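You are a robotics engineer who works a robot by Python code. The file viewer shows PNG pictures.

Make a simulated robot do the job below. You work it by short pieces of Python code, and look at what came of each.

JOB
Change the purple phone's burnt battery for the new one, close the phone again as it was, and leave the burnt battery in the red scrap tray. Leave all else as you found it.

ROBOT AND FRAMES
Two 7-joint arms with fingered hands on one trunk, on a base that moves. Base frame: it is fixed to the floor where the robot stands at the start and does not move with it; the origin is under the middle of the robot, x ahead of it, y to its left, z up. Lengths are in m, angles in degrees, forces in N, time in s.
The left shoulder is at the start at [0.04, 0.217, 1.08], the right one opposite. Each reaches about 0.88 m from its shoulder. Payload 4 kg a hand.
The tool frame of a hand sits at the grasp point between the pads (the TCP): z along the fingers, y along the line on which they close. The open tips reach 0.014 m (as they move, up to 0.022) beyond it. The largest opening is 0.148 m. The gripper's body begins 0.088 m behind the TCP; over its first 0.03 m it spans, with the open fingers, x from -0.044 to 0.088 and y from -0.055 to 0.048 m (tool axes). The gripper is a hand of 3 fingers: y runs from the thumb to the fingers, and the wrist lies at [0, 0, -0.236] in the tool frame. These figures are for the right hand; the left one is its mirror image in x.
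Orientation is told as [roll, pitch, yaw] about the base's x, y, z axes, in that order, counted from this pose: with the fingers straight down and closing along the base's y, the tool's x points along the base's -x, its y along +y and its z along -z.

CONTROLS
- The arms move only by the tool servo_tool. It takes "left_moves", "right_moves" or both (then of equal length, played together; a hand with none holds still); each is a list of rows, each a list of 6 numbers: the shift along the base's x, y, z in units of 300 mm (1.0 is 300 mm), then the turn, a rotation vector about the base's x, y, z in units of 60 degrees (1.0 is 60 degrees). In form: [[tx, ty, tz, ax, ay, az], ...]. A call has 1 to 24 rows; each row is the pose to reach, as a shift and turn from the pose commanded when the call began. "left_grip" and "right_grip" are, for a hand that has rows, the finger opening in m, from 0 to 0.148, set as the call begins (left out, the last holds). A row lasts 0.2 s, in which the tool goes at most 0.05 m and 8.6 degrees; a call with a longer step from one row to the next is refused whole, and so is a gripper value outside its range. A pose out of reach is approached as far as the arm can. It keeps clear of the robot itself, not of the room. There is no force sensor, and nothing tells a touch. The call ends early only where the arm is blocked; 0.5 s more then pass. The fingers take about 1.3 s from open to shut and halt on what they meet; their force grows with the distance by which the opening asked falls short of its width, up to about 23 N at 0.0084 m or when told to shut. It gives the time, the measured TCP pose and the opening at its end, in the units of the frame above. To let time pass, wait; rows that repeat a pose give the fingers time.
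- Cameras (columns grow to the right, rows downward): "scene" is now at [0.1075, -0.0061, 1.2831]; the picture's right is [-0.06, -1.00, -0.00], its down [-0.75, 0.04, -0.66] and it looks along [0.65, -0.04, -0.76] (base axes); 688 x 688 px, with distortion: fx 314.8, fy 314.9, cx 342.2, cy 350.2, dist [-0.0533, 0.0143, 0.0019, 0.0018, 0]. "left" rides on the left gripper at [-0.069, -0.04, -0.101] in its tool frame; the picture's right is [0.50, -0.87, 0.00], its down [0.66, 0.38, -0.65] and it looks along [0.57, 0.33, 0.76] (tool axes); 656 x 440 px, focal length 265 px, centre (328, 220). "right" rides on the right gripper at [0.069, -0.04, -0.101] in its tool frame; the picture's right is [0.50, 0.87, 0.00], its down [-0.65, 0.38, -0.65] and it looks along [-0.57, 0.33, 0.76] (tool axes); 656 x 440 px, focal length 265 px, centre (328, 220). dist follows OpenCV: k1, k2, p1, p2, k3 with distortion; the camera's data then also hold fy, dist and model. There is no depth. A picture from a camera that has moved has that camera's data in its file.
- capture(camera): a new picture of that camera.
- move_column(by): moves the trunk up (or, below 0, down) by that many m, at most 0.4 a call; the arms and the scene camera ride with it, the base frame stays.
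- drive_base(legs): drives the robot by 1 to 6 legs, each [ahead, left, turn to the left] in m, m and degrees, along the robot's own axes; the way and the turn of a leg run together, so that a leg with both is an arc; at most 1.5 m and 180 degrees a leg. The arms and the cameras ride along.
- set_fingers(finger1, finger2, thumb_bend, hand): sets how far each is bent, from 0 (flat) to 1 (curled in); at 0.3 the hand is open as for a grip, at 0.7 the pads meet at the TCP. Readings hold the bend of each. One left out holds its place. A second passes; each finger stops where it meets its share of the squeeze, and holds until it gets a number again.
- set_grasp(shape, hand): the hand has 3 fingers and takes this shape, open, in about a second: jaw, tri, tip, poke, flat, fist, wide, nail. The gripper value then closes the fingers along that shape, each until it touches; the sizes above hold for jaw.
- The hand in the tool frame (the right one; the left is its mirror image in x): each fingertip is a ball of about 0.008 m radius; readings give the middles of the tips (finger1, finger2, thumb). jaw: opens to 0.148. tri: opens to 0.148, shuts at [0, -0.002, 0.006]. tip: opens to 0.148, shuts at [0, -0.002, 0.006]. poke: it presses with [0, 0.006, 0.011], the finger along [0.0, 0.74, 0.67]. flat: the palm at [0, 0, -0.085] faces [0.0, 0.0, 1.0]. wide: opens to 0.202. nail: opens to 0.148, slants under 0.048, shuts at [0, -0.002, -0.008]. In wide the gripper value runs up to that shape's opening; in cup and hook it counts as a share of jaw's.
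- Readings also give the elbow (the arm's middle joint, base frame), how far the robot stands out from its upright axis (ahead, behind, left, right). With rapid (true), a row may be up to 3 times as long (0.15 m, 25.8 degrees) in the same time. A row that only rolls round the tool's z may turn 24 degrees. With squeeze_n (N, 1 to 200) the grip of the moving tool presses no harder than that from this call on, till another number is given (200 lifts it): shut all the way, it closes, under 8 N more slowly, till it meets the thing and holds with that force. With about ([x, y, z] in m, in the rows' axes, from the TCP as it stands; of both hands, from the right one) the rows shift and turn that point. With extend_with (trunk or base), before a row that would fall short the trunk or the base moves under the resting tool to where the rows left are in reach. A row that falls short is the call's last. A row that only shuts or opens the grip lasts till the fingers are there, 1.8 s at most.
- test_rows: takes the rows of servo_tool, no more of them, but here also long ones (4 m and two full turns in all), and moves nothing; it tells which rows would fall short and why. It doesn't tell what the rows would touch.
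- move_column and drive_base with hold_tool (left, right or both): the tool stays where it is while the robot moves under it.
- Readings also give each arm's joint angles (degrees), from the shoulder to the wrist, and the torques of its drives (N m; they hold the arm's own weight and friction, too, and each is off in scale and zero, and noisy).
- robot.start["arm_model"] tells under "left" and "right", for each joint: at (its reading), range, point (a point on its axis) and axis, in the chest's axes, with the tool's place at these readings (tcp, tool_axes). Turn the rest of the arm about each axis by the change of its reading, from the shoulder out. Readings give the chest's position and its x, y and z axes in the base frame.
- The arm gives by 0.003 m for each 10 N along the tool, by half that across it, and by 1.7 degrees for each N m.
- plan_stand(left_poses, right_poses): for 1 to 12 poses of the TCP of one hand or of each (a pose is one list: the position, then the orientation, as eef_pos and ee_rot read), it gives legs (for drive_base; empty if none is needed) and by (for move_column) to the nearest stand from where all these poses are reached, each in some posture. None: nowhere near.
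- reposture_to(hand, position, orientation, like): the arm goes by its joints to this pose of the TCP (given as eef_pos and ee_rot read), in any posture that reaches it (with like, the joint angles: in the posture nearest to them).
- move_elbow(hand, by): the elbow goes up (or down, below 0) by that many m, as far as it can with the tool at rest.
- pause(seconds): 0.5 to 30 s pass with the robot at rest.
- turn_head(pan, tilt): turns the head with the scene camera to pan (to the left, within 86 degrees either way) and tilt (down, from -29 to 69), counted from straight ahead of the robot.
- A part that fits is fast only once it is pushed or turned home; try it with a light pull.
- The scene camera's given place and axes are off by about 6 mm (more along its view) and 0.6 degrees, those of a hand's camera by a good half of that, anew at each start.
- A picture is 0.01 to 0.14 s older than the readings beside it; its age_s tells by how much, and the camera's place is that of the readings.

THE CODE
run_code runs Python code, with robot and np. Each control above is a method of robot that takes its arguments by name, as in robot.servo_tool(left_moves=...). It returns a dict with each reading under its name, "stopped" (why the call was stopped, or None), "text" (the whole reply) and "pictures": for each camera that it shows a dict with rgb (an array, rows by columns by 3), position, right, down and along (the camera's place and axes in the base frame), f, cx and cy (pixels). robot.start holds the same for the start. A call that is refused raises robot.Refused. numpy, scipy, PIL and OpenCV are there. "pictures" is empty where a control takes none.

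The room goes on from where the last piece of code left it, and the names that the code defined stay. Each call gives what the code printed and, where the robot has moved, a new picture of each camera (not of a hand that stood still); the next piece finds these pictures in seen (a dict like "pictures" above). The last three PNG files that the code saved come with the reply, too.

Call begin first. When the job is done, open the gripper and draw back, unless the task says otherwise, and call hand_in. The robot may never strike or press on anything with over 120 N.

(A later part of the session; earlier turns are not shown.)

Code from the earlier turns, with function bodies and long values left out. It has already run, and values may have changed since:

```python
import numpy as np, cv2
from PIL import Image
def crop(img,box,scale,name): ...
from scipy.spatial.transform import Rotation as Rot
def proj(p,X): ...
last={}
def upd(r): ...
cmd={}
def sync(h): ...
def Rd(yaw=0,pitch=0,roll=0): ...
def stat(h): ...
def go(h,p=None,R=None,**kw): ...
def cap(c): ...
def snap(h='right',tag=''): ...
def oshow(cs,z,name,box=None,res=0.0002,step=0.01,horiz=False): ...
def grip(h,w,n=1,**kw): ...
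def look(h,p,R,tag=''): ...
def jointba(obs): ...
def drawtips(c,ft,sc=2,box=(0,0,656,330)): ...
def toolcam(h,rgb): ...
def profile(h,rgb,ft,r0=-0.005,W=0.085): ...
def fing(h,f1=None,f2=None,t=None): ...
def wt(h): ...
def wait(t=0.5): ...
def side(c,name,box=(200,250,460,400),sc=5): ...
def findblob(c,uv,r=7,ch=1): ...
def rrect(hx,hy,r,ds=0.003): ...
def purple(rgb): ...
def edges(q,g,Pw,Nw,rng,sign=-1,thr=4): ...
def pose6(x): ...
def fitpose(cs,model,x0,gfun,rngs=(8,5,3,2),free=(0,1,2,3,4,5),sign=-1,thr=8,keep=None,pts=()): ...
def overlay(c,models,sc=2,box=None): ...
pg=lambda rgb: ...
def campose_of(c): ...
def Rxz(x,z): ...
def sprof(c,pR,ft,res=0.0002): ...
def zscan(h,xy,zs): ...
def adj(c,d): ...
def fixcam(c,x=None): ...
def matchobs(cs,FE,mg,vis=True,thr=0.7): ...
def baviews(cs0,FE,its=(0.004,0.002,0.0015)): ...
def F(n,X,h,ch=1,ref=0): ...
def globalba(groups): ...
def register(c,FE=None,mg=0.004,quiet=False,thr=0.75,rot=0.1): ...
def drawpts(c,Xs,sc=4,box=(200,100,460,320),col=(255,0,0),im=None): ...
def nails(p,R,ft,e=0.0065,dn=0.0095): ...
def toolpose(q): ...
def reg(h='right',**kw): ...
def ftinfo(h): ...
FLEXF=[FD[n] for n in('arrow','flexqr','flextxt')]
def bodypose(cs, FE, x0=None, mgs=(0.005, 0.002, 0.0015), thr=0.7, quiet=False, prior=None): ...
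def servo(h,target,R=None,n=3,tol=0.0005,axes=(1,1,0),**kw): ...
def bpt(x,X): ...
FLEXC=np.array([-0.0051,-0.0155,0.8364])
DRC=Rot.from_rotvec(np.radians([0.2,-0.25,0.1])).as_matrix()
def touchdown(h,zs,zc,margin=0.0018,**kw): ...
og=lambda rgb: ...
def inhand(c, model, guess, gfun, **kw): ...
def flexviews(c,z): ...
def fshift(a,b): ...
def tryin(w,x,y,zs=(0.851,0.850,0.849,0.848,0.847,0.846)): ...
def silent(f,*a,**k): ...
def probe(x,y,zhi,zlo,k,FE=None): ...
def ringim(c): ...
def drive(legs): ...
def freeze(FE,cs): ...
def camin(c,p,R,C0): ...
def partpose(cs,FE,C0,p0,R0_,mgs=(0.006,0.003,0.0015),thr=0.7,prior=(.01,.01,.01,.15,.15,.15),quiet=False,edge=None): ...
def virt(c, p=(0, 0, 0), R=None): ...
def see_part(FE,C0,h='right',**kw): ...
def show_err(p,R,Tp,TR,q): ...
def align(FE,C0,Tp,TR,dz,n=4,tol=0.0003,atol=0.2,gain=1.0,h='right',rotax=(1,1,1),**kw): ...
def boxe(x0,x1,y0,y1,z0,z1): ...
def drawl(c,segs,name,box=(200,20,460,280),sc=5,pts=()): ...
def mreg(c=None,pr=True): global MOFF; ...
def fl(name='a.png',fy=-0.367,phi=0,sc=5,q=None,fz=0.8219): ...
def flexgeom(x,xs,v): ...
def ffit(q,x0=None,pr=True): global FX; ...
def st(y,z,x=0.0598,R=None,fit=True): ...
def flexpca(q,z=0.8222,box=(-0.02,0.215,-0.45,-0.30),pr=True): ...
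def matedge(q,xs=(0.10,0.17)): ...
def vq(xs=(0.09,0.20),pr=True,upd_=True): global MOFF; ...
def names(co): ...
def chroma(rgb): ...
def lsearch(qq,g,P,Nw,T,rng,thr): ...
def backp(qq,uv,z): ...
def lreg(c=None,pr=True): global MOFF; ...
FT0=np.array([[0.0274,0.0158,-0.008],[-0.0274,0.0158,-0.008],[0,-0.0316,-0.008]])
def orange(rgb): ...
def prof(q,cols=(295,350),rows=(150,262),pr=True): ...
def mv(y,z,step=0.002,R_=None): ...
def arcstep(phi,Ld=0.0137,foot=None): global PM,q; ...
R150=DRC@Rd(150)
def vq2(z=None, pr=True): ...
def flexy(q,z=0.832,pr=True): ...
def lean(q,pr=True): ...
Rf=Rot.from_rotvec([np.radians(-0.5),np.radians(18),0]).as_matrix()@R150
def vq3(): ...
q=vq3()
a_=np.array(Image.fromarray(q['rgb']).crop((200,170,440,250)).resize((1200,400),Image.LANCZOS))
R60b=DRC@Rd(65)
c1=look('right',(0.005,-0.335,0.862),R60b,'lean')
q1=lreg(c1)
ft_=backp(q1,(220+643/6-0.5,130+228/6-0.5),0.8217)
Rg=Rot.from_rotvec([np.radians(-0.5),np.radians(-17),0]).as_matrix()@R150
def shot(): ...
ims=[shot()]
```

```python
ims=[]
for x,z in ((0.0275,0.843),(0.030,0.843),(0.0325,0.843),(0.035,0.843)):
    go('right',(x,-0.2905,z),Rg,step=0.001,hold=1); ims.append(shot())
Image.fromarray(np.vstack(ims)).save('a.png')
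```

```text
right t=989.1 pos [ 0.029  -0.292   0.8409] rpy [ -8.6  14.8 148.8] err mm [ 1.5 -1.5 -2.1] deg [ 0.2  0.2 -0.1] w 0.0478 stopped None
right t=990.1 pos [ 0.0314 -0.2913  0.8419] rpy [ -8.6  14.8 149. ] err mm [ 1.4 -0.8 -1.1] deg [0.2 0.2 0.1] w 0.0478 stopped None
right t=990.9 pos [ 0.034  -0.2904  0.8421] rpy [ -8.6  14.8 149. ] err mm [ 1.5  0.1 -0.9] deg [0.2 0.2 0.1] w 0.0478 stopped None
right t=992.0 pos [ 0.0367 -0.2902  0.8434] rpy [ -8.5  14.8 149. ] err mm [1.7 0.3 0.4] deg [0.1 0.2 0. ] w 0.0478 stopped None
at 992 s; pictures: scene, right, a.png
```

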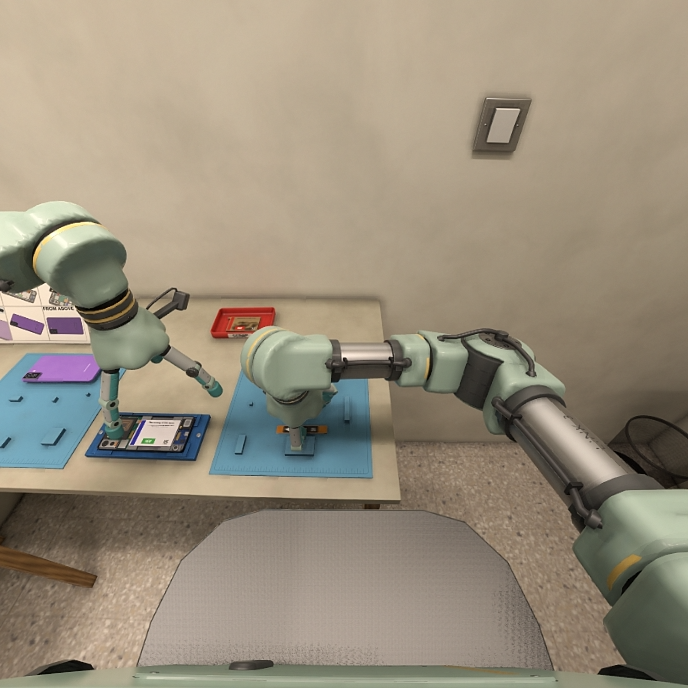

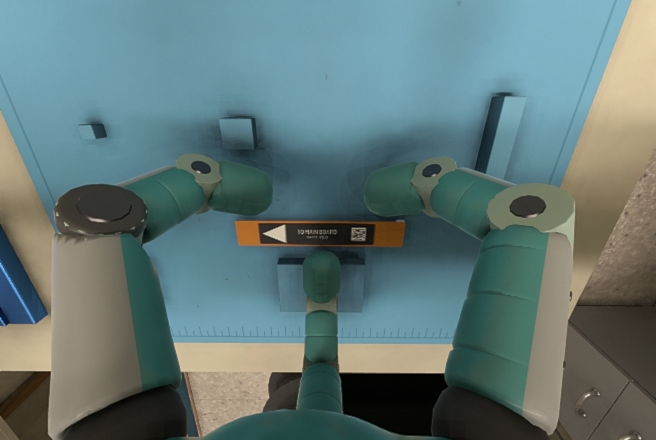

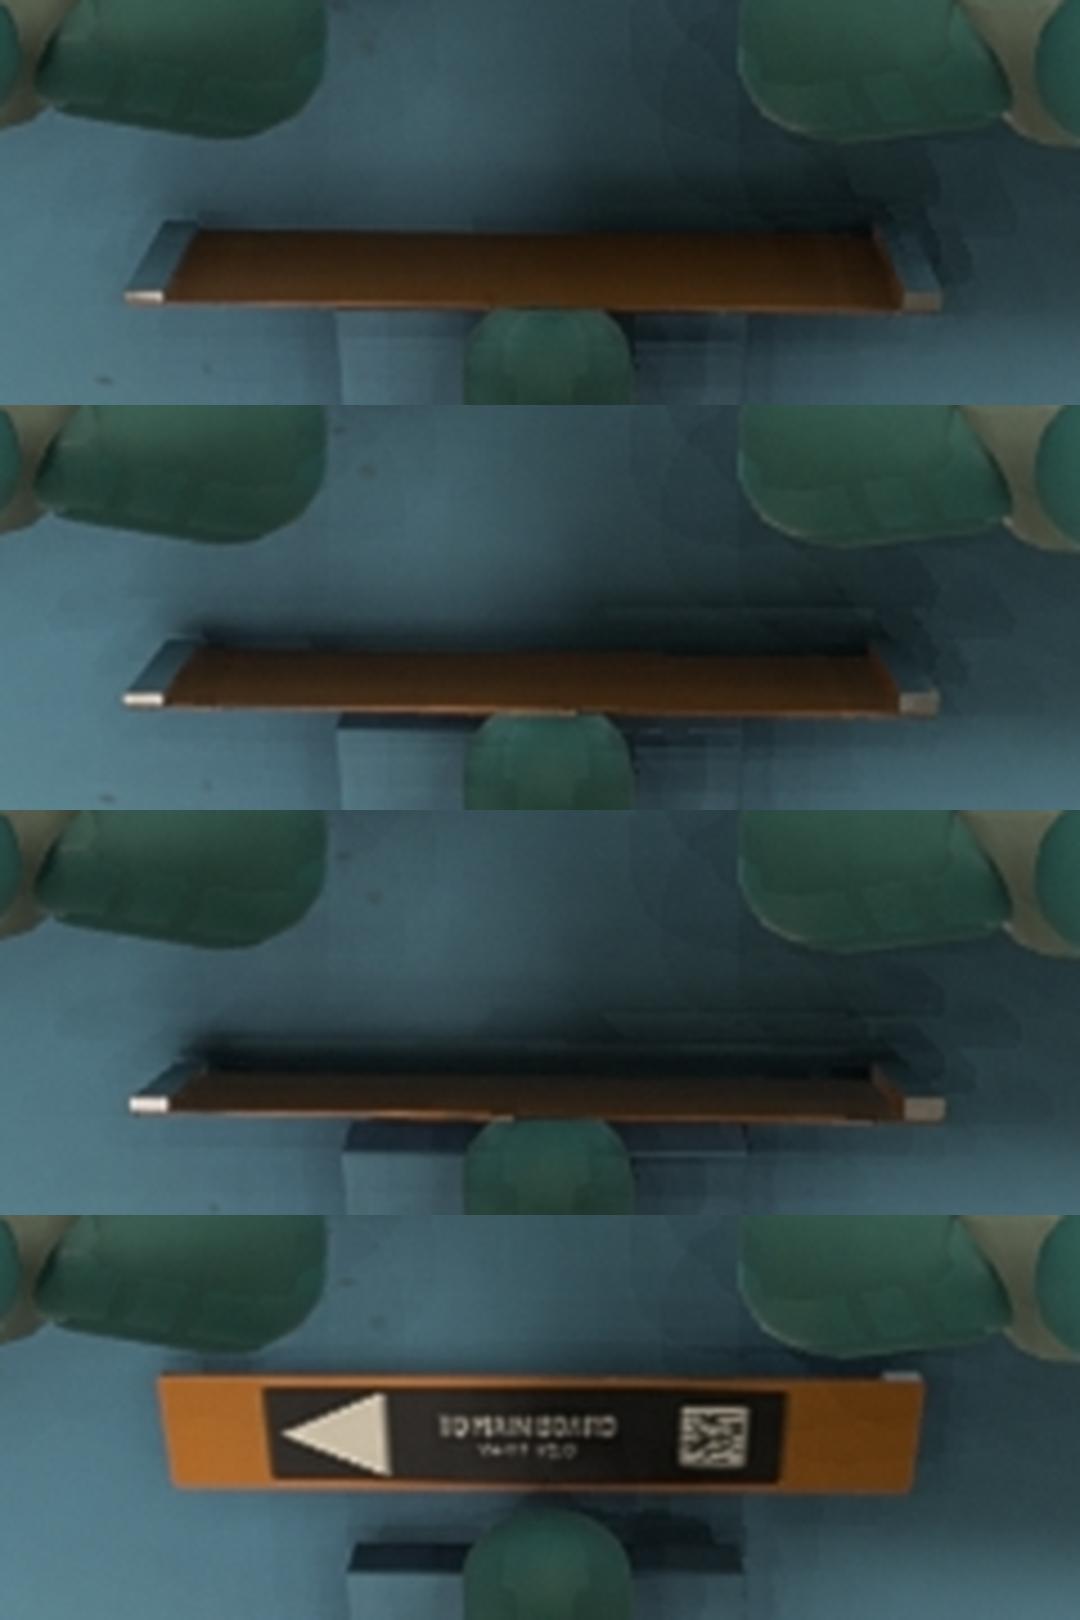

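```python
go('right',(0.033,-0.2905,0.865),Rg,step=0.005,quiet=True)
R120=DRC@Rd(120); Rh=Rot.from_rotvec([np.radians(14),0,0]).as_matrix()@R120
go('right',(0.02,-0.30,0.872),R150,step=0.01,astep=6,quiet=True,hold=2); q=lreg()
def flexpose(q,p0,yaw0=0,pr=True):
    p,R=partpose([q],FLEXF,FLEXC,p0,Rot.from_euler('z',yaw0,degrees=True).as_matrix(),prior=(.01,.01,.0005,.01,.01,.15),quiet=not pr); return p,R
print([(f_['n'],np.round(f_['X']*1e3,1).tolist(),'tpl' in f_) for f_ in FLEXF])
FP,FR=flexpose(q,(0.017,-0.288,0.8246))
oshow([q],0.8246,'a.png',box=(-0.03,0.08,-0.39,-0.16),res=0.0002)
```

```text
cmd [  20. -300.  872.] lreg [  20.7 -298.7  873.8] [ 0.33 -0.34  0.17] [0, 32, 7, 9] med 0.09
[('arrow', [-5.6, 9.5, 836.4], True), ('flexqr', [-5.5, -38.0, 836.3], True), ('flextxt', [-5.6, -14.4, 836.4], True)]
part mm [  16.1  -288.32  825.16] deg [-0.05  0.    0.41] ['arrow', 'flexqr', 'flextxt'] med 0.53
at 994 s; pictures: scene, right, a.png
```

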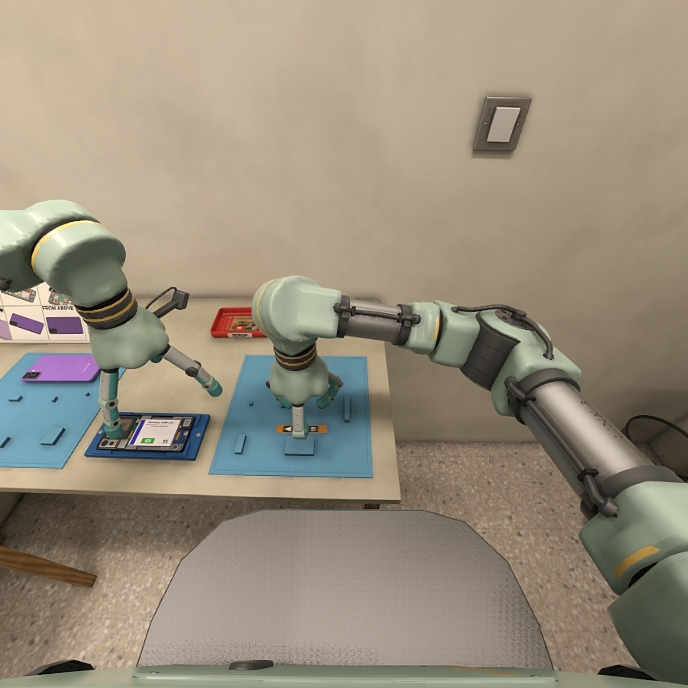

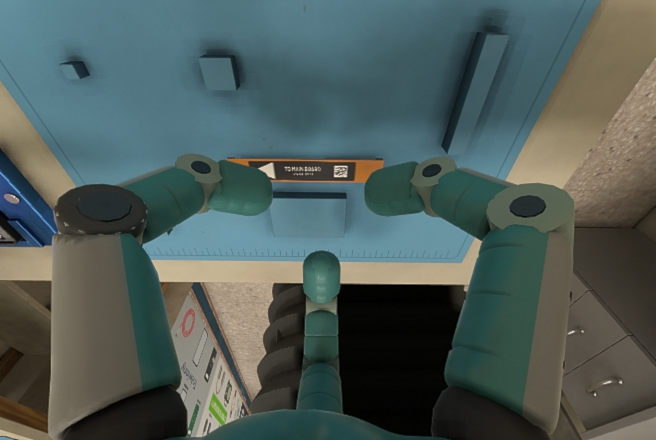

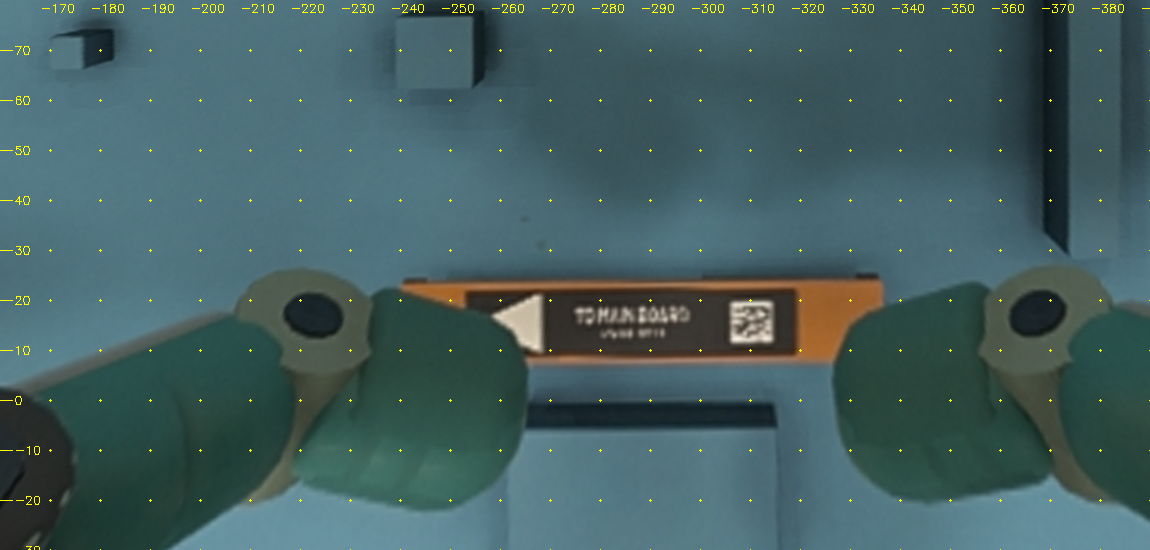

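```python
Rh=Rot.from_rotvec([np.radians(18),0,0]).as_matrix()@R120
go('right',(0.0155,-0.319,0.862),Rh,step=0.008,astep=5,quiet=True)
go('right',(0.0155,-0.319,0.842),Rh,step=0.005,hold=1); q=lreg(); FP,FR=flexpose(q,FP); print(np.round((q['tcp']+FT0@q['R'].T)*1e3,1))
go('right',(0.0155,-0.319,0.8328),Rh,step=0.003,hold=1); 
for y in (-0.310,-0.300):
    go('right',(0.0155,y,0.8328),Rh,step=0.002,hold=1); q=lreg(); FP,FR=flexpose(q,(FP[0],max(FP[1],q['tcp'][1]+0.0235),0.8246),np.degrees(Rot.from_matrix(FR).as_rotvec()[2]))
crop(q['rgb'],(150,0,550,330),3,'a.png')
```

```text
right t=997.4 pos [ 0.016  -0.3206  0.8414] rpy [ -9.8 -15.6 121.4] err mm [ 0.5 -1.6 -0.6] deg [ 0.2 -0.2  0. ] w 0.0478 stopped None
cmd [  15.5 -319.   842. ] lreg [  16.5 -318.8  841.7] [ 0.19 -0.19  0.05] [0, 24, 9, 12] med 0.08
part mm [  16.31 -288.57  825.13] deg [-0.05 -0.    0.39] ['flexqr', 'flextxt'] med 0.04
[[  16.5 -351.4  839.3]
 [ -11.  -306.4  854.1]
 [  43.7 -306.3  854.5]]
right t=998.6 pos [ 0.0152 -0.3196  0.8327] rpy [ -9.7 -15.6 121.4] err mm [-0.3 -0.6 -0.1] deg [ 0.1 -0.1  0. ] w 0.0478 stopped None
right t=1000.1 pos [ 0.0156 -0.3117  0.8321] rpy [ -9.6 -15.4 121.3] err mm [ 0.1 -1.7 -0.7] deg [-0.1 -0.1 -0. ] w 0.0478 stopped None
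cmd [  15.5 -310.   832.8] lreg [  15.4 -308.2  832.5] [ 0.08 -0.16  0.11] [0, 0, 8, 14] med 0.06
part mm [  14.93 -286.2   824.52] deg [-0.55 -0.    1.22] ['arrow', 'flexqr', 'flextxt'] med 0.35
right t=1001.9 pos [ 0.0165 -0.2999  0.8332] rpy [ -9.6 -15.5 121.3] err mm [1.  0.1 0.4] deg [-0. -0. -0.] w 0.0485 stopped None
cmd [  15.5 -300.   832.8] lreg [  15.9 -297.8  832.8] [ 0.14 -0.15  0.11] [0, 0, 8, 15] med 0.05
part mm [  14.93 -275.93  824.51] deg [-0.46 -0.    1.56] ['arrow', 'flexqr', 'flextxt'] med 0.39
at 1002 s; pictures: scene, right, a.png
```

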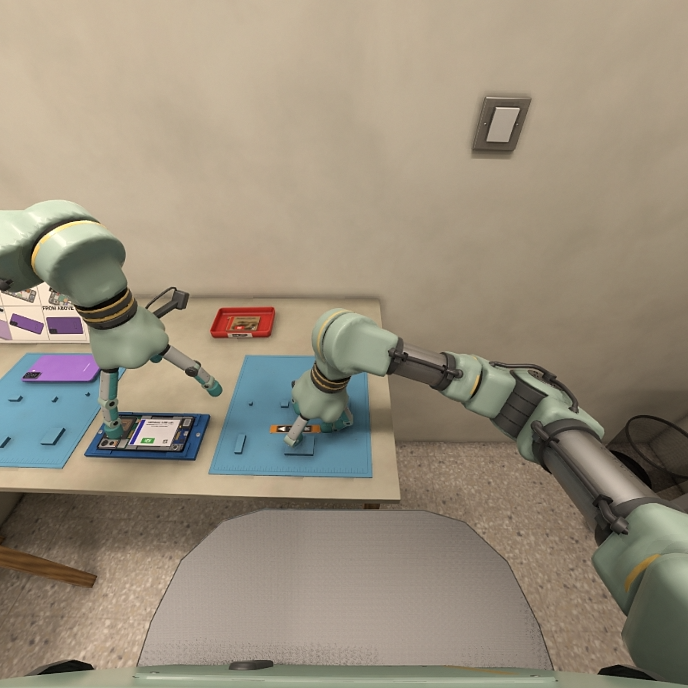

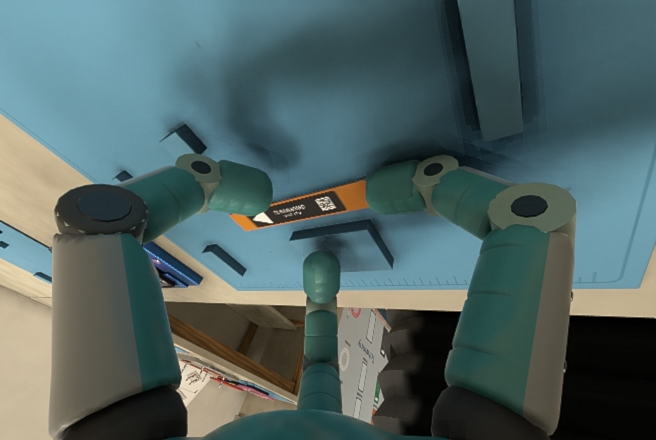

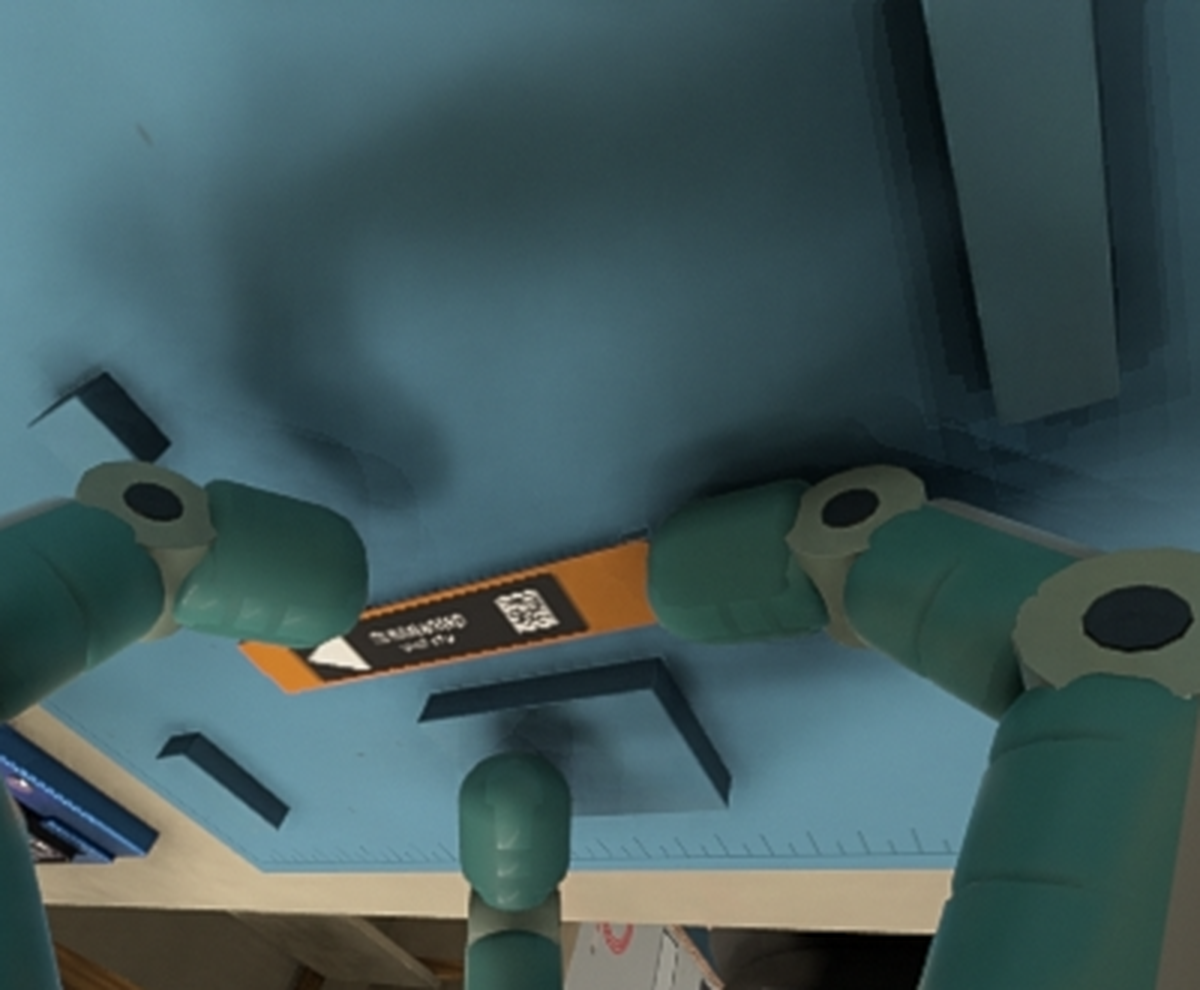

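```python
xx=0.0150
for y in (-0.288,-0.276,-0.264,-0.254,-0.246):
    go('right',(xx,y,0.8328),Rh,step=0.003,hold=1,quiet=True); q=lreg(pr=False); yw=np.degrees(Rot.from_matrix(FR).as_rotvec()[2]); FP,FR=flexpose(q,(FP[0],q['tcp'][1]+0.022,0.8246),yw)
    if abs(yw)>8: break
go('right',(xx,y-0.004,0.835),Rh,step=0.002,quiet=True); go('right',(xx,y-0.004,0.865),Rh,step=0.008,quiet=True)
go('right',(0.02,-0.225,0.872),R150,step=0.01,astep=6,quiet=True,hold=2); q=lreg(); FP,FR=flexpose(q,FP,np.degrees(Rot.from_matrix(FR).as_rotvec()[2]))
oshow([q],0.8246,'a.png',box=(-0.05,0.09,-0.33,-0.12),res=0.0002)
```

```text
part mm [  14.62 -263.42  824.65] deg [-0.19  0.    0.8 ] ['arrow', 'flexqr', 'flextxt'] med 0.51
part mm [  13.96 -252.38  824.58] deg [-0.32 -0.    1.21] ['arrow', 'flexqr', 'flextxt'] med 0.43
part mm [  13.84 -240.8   824.61] deg [-0.26  0.    1.15] ['arrow', 'flexqr', 'flextxt'] med 0.54
part mm [  13.85 -230.1   824.59] deg [-0.32  0.    0.97] ['arrow', 'flexqr', 'flextxt'] med 0.47
part mm [  14.37 -221.39  824.63] deg [-0.21  0.    0.7 ] ['arrow', 'flexqr', 'flextxt'] med 0.51
cmd [  20. -225.  872.] lreg [  18.5 -222.2  873. ] [ 0.13 -0.54  0.36] [0, 19, 12, 15] med 0.04
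part mm [  14.84 -220.97  826.09] deg [-0.08  0.    0.47] ['arrow', 'flexqr', 'flextxt'] med 0.31
at 1012 s; pictures: scene, right, a.png
```

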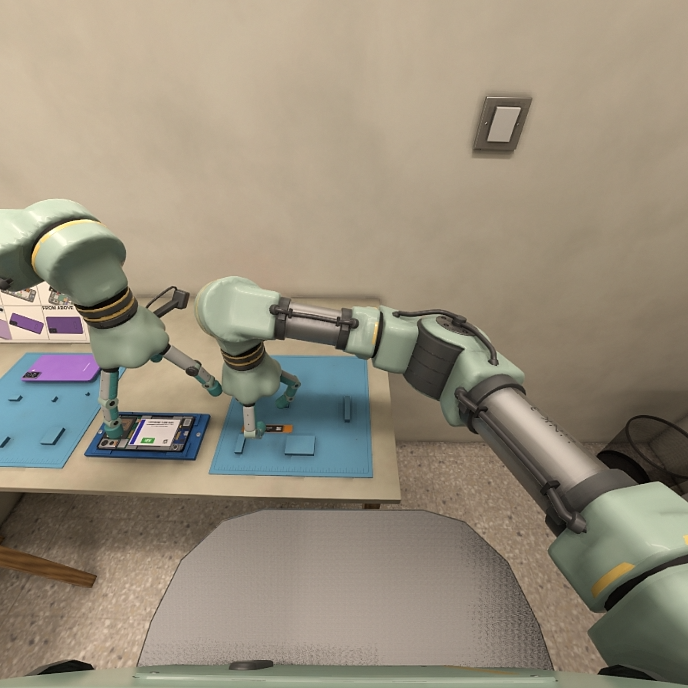

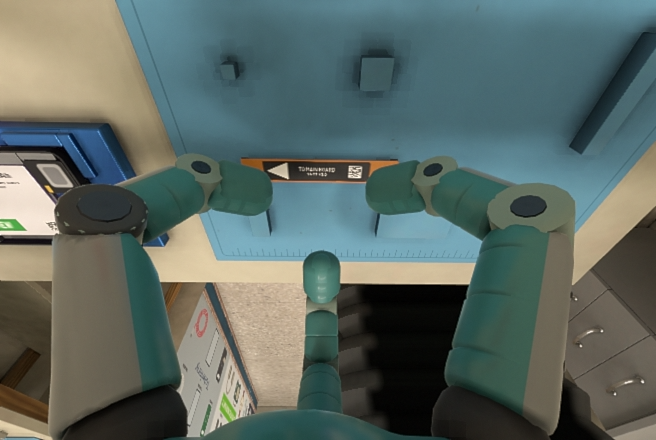

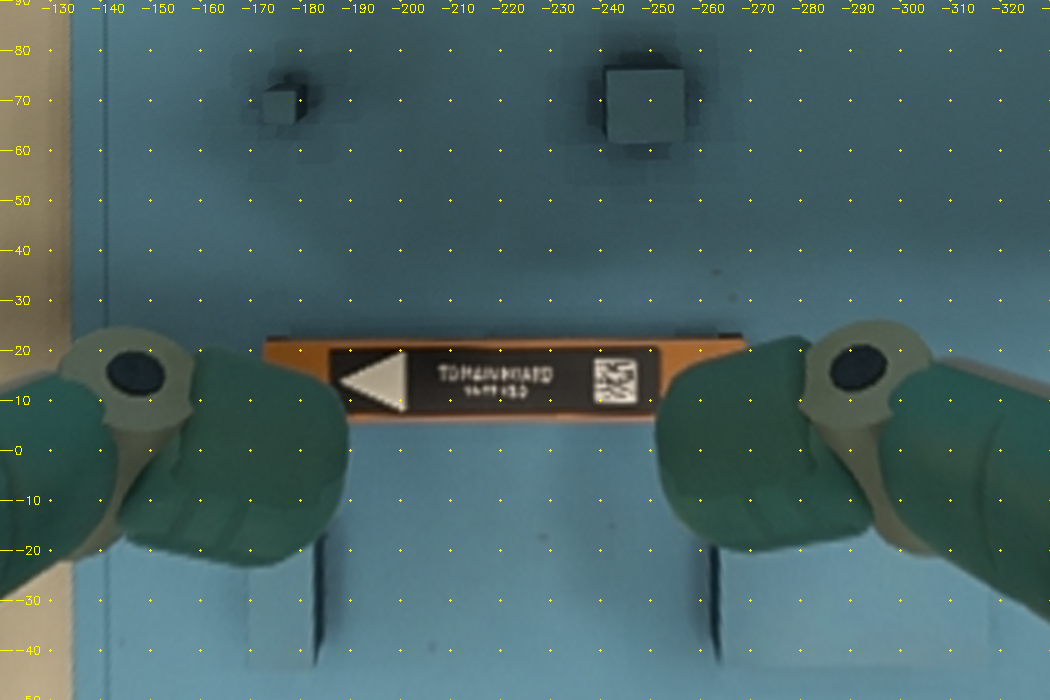

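```python
go('right',(0.03,-0.40,0.93),DRC@Rd(110),quiet=True)
drive([[-0.045,0.0,0]])
r=upd(robot.move_column(by=0.05)); print(r['stopped']); sync('left'); sync('right')
drive([[0,0.29,0]]); stat('right'); stat('left')
go('left',(-0.02,0.28,0.96),Rd(0),quiet=True)
R90=DRC@Rd(90)
grip('right',0.040,n=1)
go('right',(0.012,-0.221,0.90),R90,quiet=True); go('right',(0.012,-0.221,0.852),R90,hold=2,step=0.012); print(last['right_joint angles'])
MOFF=np.array([0,0.0,0.0]); c=snap('right','pick'); q=virt(c,*cmd['right'])
p_,R_=partpose([q],FLEXF,FLEXC,(0.0146,-0.221,0.8246),np.eye(3),mgs=(0.009,0.004,0.0015),prior=(.01,.01,.0005,.01,.01,.15))
crop(c['rgb'],(130,0,530,330),3,'a.png')
```

```text
None [-0.4534 -0.3703  0.    ] 0.25
None
None [-0.4584 -0.0764  0.    ] 0.25
right t=1020.8 pos [-0.0148 -0.1039  0.9788] rpy [ -0.3   0.  110.2] err mm [0. 0. 0.] deg [0. 0. 0.] w 0.0484 stopped None
left t=1020.8 pos [-0.0465  0.2098  1.018 ] rpy [-0.2  0.1  0.9] err mm [0. 0. 0.] deg [0. 0. 0.] w 0.1479 stopped None
right t=1025.4 pos [ 0.0122 -0.2214  0.8545] rpy [-0.2  0.1 90.1] err mm [ 0.2 -0.4  2.5] deg [-0.3  0.   0. ] w 0.0383 stopped None
[71.0, 34.4, -82.5, 105.9, 109.6, -110.7, -73.8]
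part mm [  15.38 -224.22  824.22] deg [-1.11 -0.01  0.61] ['arrow', 'flexqr', 'flextxt'] med 0.25
at 1025 s; pictures: scene, right, left, a.png
```

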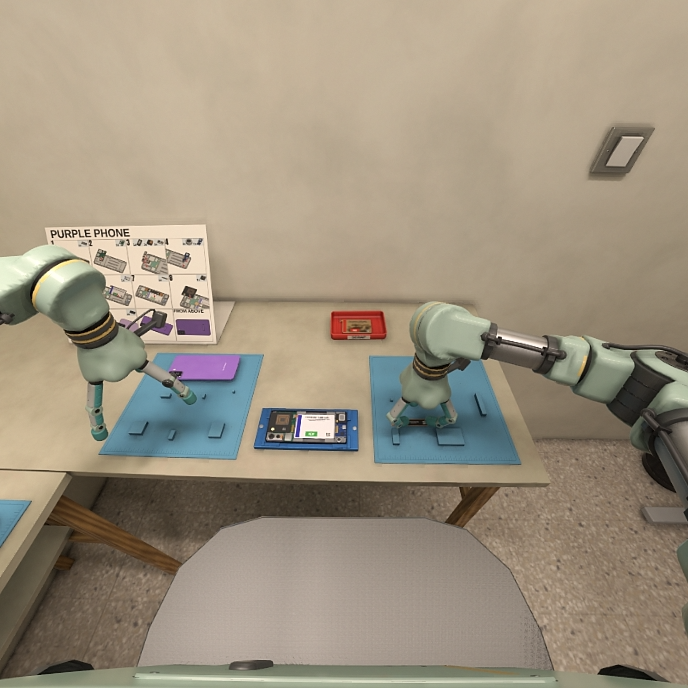

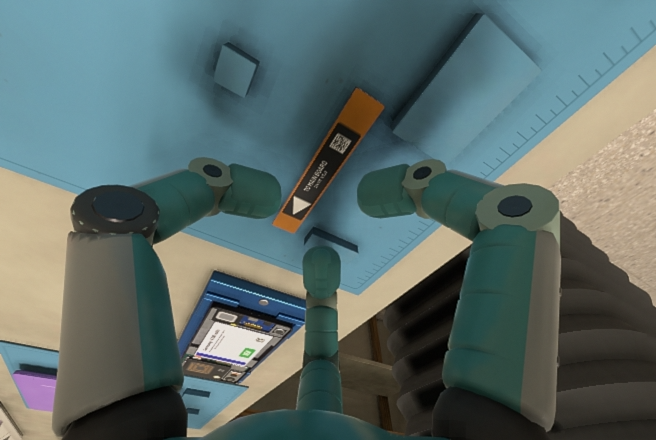

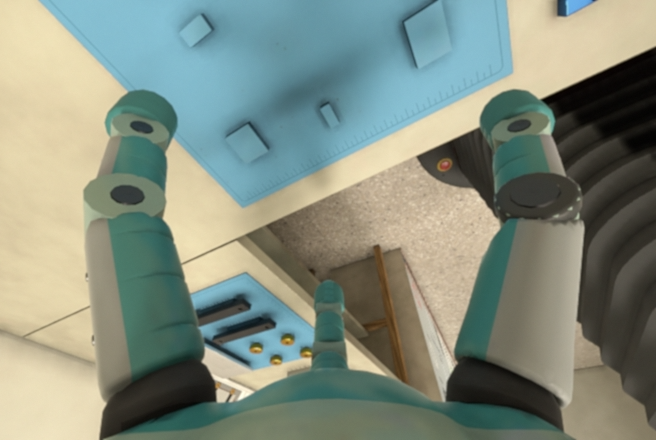

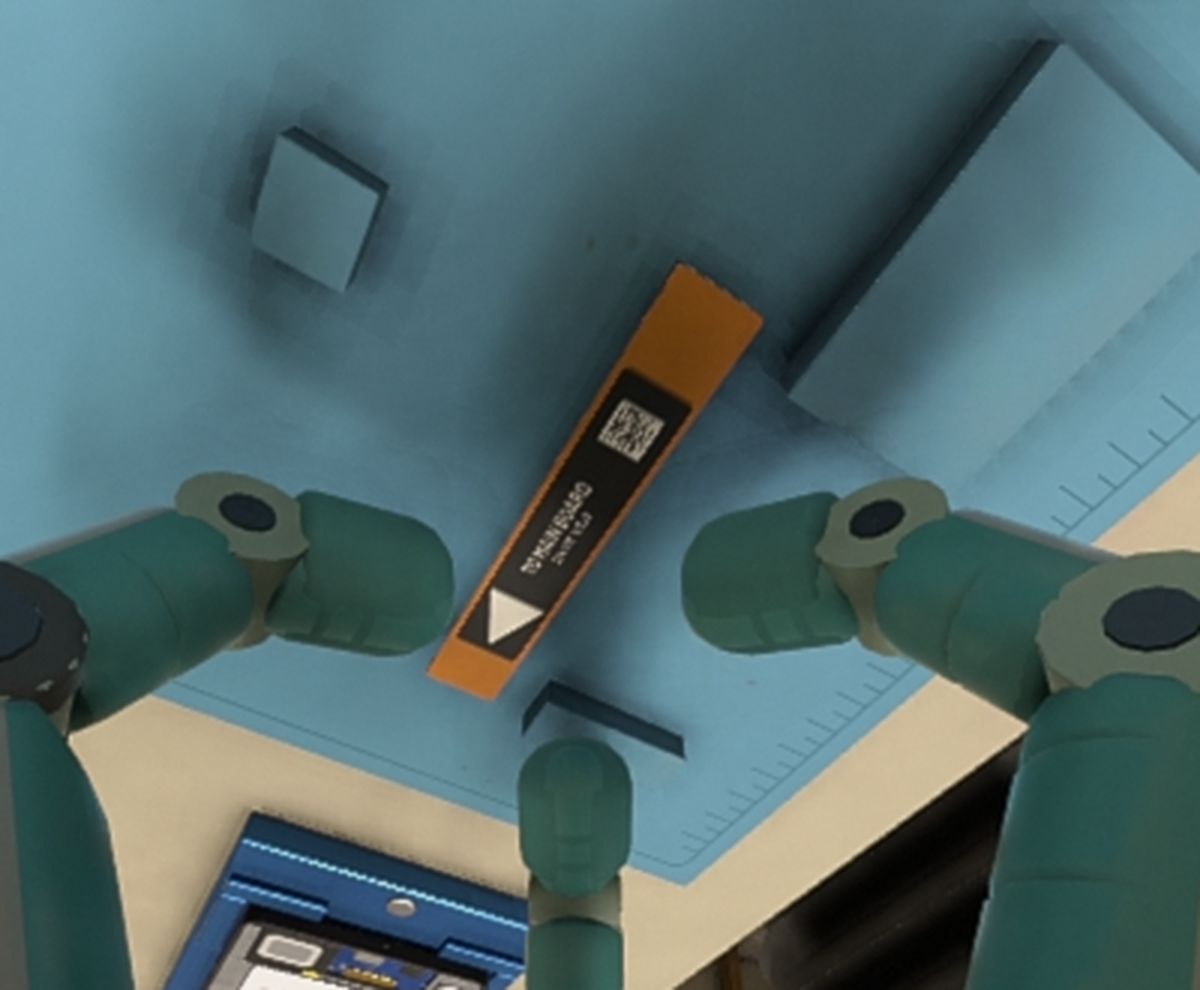

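```python
def fsee(p0,yaw0=0.6,pr=True,prior=(.01,.01,.0005,.01,.01,.15)):
    c=snap('right','pick'); q=virt(c,*cmd['right'])
    p_,R_=partpose([q],FLEXF,FLEXC,p0,Rot.from_euler('z',yaw0,degrees=True).as_matrix(),mgs=(0.005,0.003,0.0015),prior=prior,quiet=not pr)
    print('   flex - tcp',np.round((p_-cmd['right'][0])*1e3,1),'cmd',np.round(cmd['right'][0]*1e3,1)); return q,p_,R_
R30=DRC@Rd(30.6)
grip('right',0.035,n=1)
go('right',(0.0193,-0.2242,0.85),R30,quiet=True,hold=2); q,p_,R_=fsee((0.0154,-0.2242,0.8246))
for z in (0.836,0.829):
    go('right',(p_[0]+0.004,p_[1],z),R30,quiet=True,hold=2,step=0.005); q,p_,R_=fsee((p_[0],p_[1],0.8246),prior=(.01,.01,.003,.01,.01,.15))
ftinfo('right'); stat('right'); crop(q['rgb'],(130,0,530,330),3,'a.png')
```

```text
part mm [  14.51 -224.93  824.35] deg [-1.95  0.   -0.3 ] ['arrow', 'flexqr', 'flextxt'] med 0.24
   flex - tcp [ -4.8  -0.7 -25.6] cmd [  19.3 -224.2  850. ]
part mm [  14.7  -223.8   823.32] deg [-0.21 -0.    0.2 ] ['arrow', 'flexqr', 'flextxt'] med 0.18
   flex - tcp [ -3.8   1.1 -12.7] cmd [  18.5 -224.9  836. ]
part mm [  15.36 -224.05  822.98] deg [-0.23 -0.    0.16] ['arrow', 'flexqr', 'flextxt'] med 0.2
   flex - tcp [-3.3 -0.3 -6. ] cmd [  18.7 -223.8  829. ]
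 r [25.1 26.  25. ] zt [-7.8 -8.8 -8.9] w 0.0341 [0.65, 0.65, 0.54]
right t=1030.4 pos [ 0.0196 -0.2262  0.8311] rpy [ 0.1  0.1 30.9] err mm [ 0.9 -2.4  2.1] deg [-0.2  0.4  0.3] w 0.0341 stopped None
at 1030 s; pictures: scene, right, a.png
```

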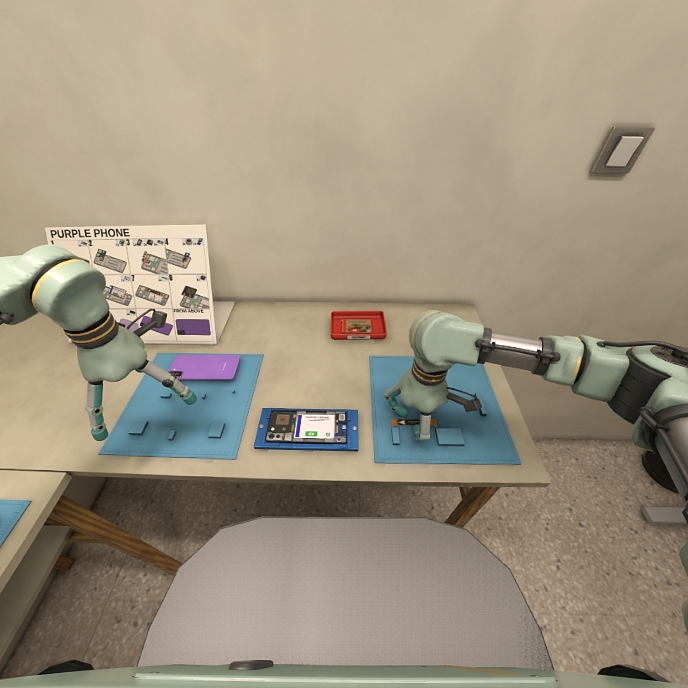

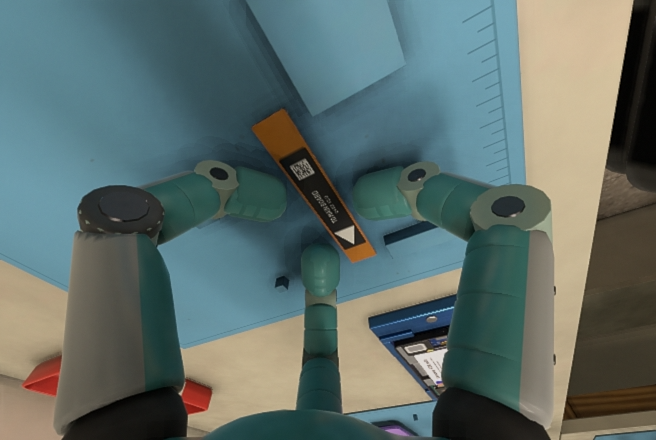

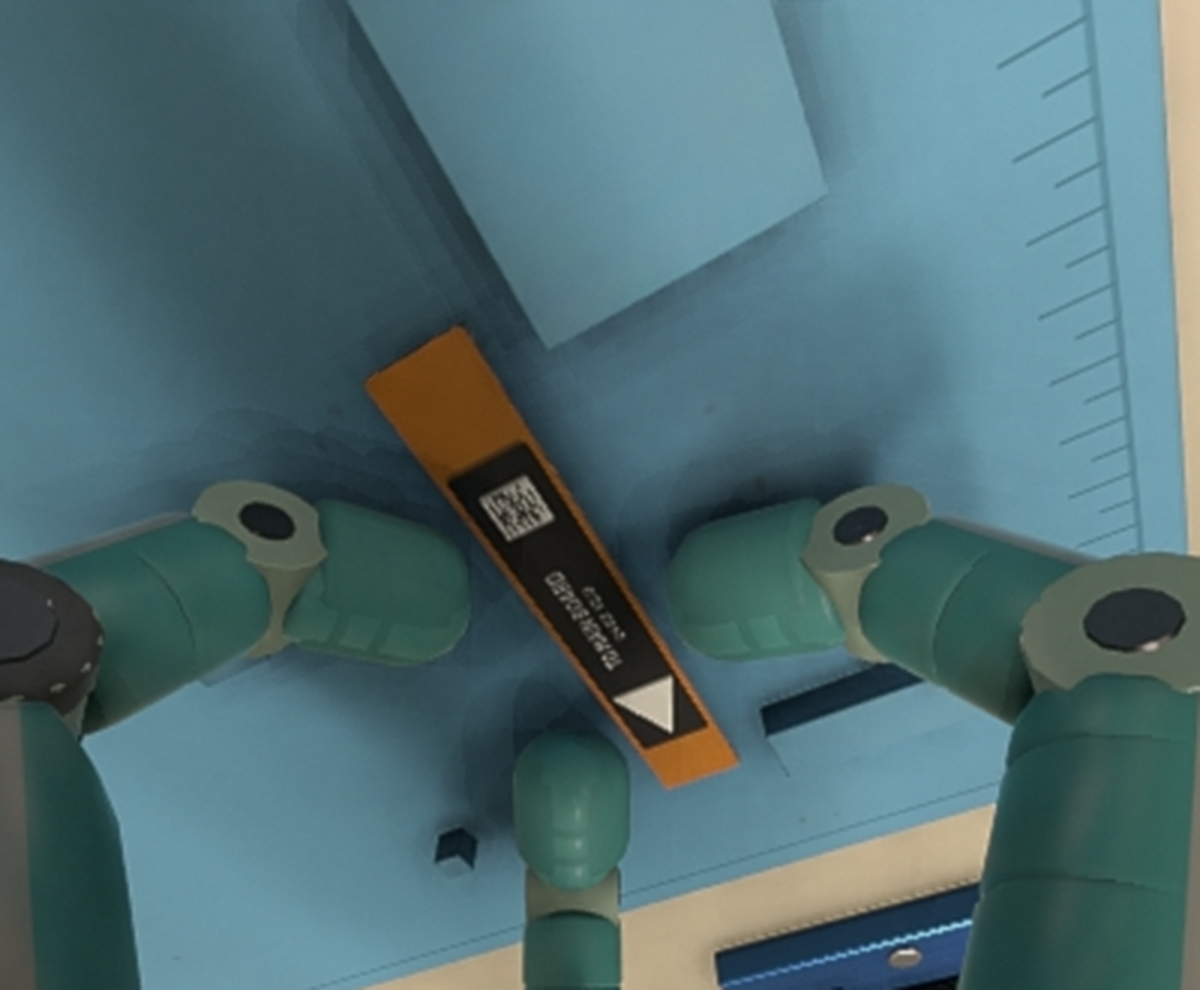

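```python
for z in (0.8255,0.8235,0.8225):
    go('right',(0.0193,-0.2240,z),R30,quiet=True,hold=1,step=0.002); q,p_,R_=fsee((p_[0],p_[1],p_[2]),prior=(.01,.01,.003,.01,.01,.15))
    if p_[2]-z>0.0006: break
ftinfo('right'); stat('right'); crop(q['rgb'],(200,80,460,290),4.5,'a.png')
```

```text
part mm [  14.8  -224.43  823.86] deg [-0.21  0.    0.1 ] ['arrow', 'flexqr', 'flextxt'] med 0.25
   flex - tcp [-4.5 -0.4 -1.6] cmd [  19.3 -224.   825.5]
part mm [  14.71 -224.19  823.21] deg [-0.15  0.    0.17] ['arrow', 'flexqr', 'flextxt'] med 0.07
   flex - tcp [-4.6 -0.2 -0.3] cmd [  19.3 -224.   823.5]
part mm [  14.58 -223.8   823.7 ] deg [-0.22 -0.    0.17] ['arrow', 'flexqr', 'flextxt'] med 0.28
   flex - tcp [-4.7  0.2  1.2] cmd [  19.3 -224.   822.5]
 r [25.1 26.  25. ] zt [-7.8 -8.8 -8.9] w 0.0341 [0.65, 0.65, 0.54]
right t=1032.4 pos [ 0.0202 -0.2252  0.8242] rpy [ 0.1  0.1 30.9] err mm [ 0.9 -1.2  1.7] deg [-0.2  0.4  0.3] w 0.0341 stopped None
at 1032 s; pictures: scene, right, a.png
```

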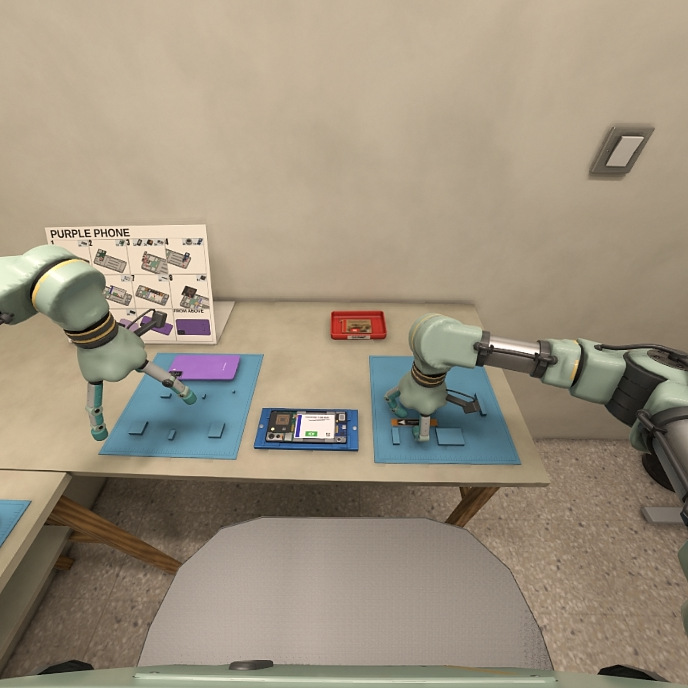

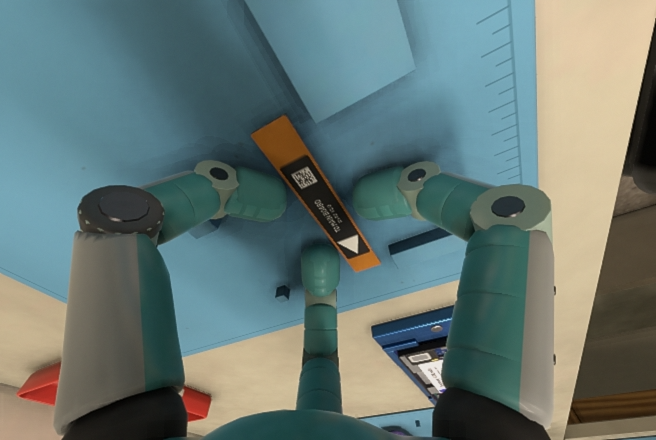

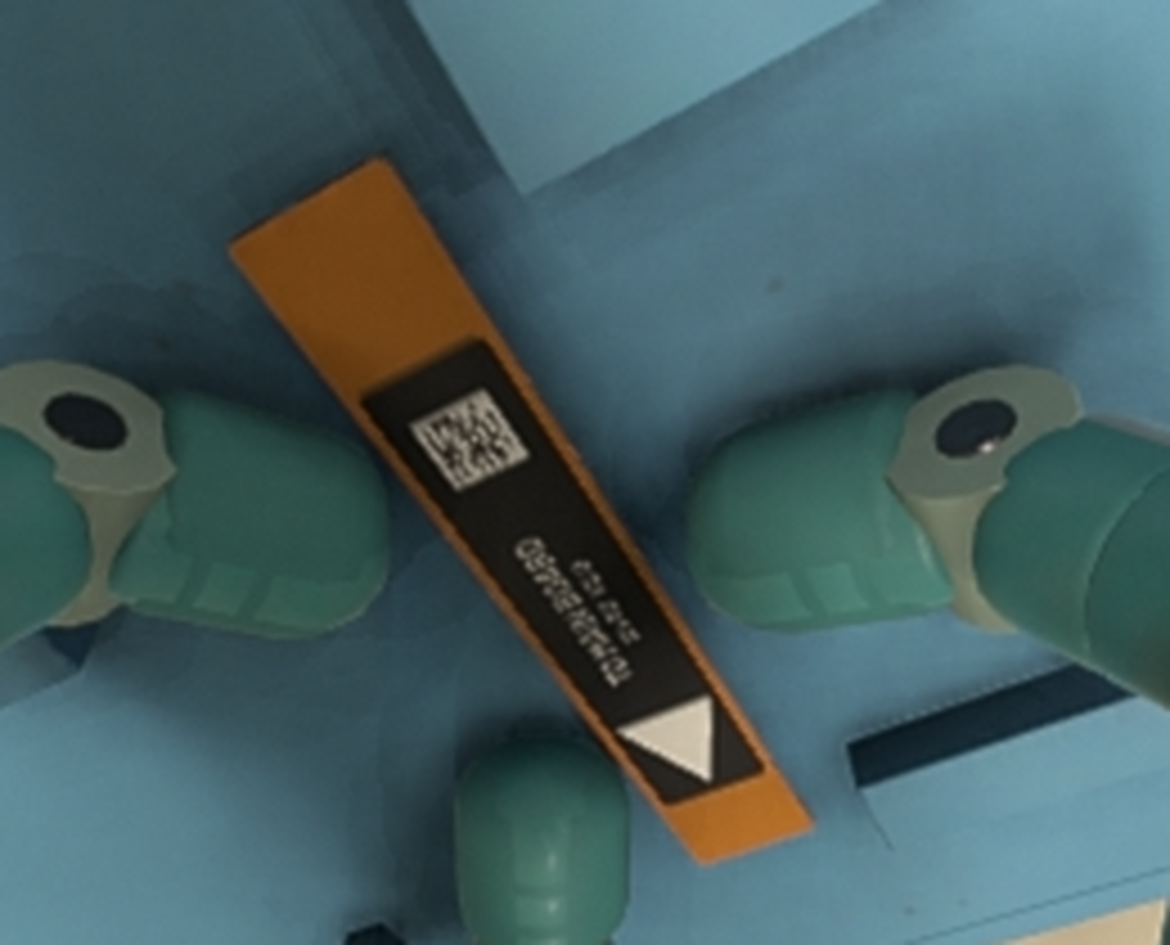

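```python
grip('right',0.0,n=3,squeeze_n=3); ftinfo('right')
PRI=(.01,.01,.003,.1,.1,.15)
q,p_,R_=fsee(p_,prior=PRI); ims=[np.array(Image.fromarray(q['rgb']).crop((220,100,440,290)).resize((660,570),Image.LANCZOS))]
for z in (0.826,0.836):
    dz=z-cmd['right'][0][2]
    go('right',(0.0193,-0.2240,z),R30,quiet=True,hold=1,step=0.002); q,p_,R_=fsee(p_+[0,0,dz-(0.001 if z<0.83 else 0)],prior=PRI); ftinfo('right')
ims.append(np.array(Image.fromarray(q['rgb']).crop((220,100,440,290)).resize((660,570),Image.LANCZOS)))
Image.fromarray(np.hstack(ims)).save('a.png')
```

```text
r [19.3  8.9  8.6] zt [-7. -6. -7.] w 0.0031 [0.69, 0.74, 0.64]
part mm [  11.63 -224.06  823.27] deg [-1.39 -0.01 -0.43] ['arrow', 'flexqr'] med 0.0
   flex - tcp [-7.7 -0.1  0.8] cmd [  19.3 -224.   822.5]
part mm [  12.06 -223.42  825.84] deg [ 0.22  0.   -0.31] ['arrow', 'flexqr'] med 0.0
   flex - tcp [-7.2  0.6 -0.2] cmd [  19.3 -224.   826. ]
 r [19.3  8.2  8.5] zt [-7.  -8.6 -8.6] w 0.0047 [0.69, 0.74, 0.63]
part mm [  12.05 -223.44  835.85] deg [ 0.24  0.   -0.34] ['arrow', 'flexqr'] med 0.0
   flex - tcp [-7.3  0.6 -0.1] cmd [  19.3 -224.   836. ]
 r [19.3  8.2  8.5] zt [-7.  -8.6 -8.6] w 0.0047 [0.69, 0.74, 0.63]
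at 1036 s; pictures: scene, right, a.png
```

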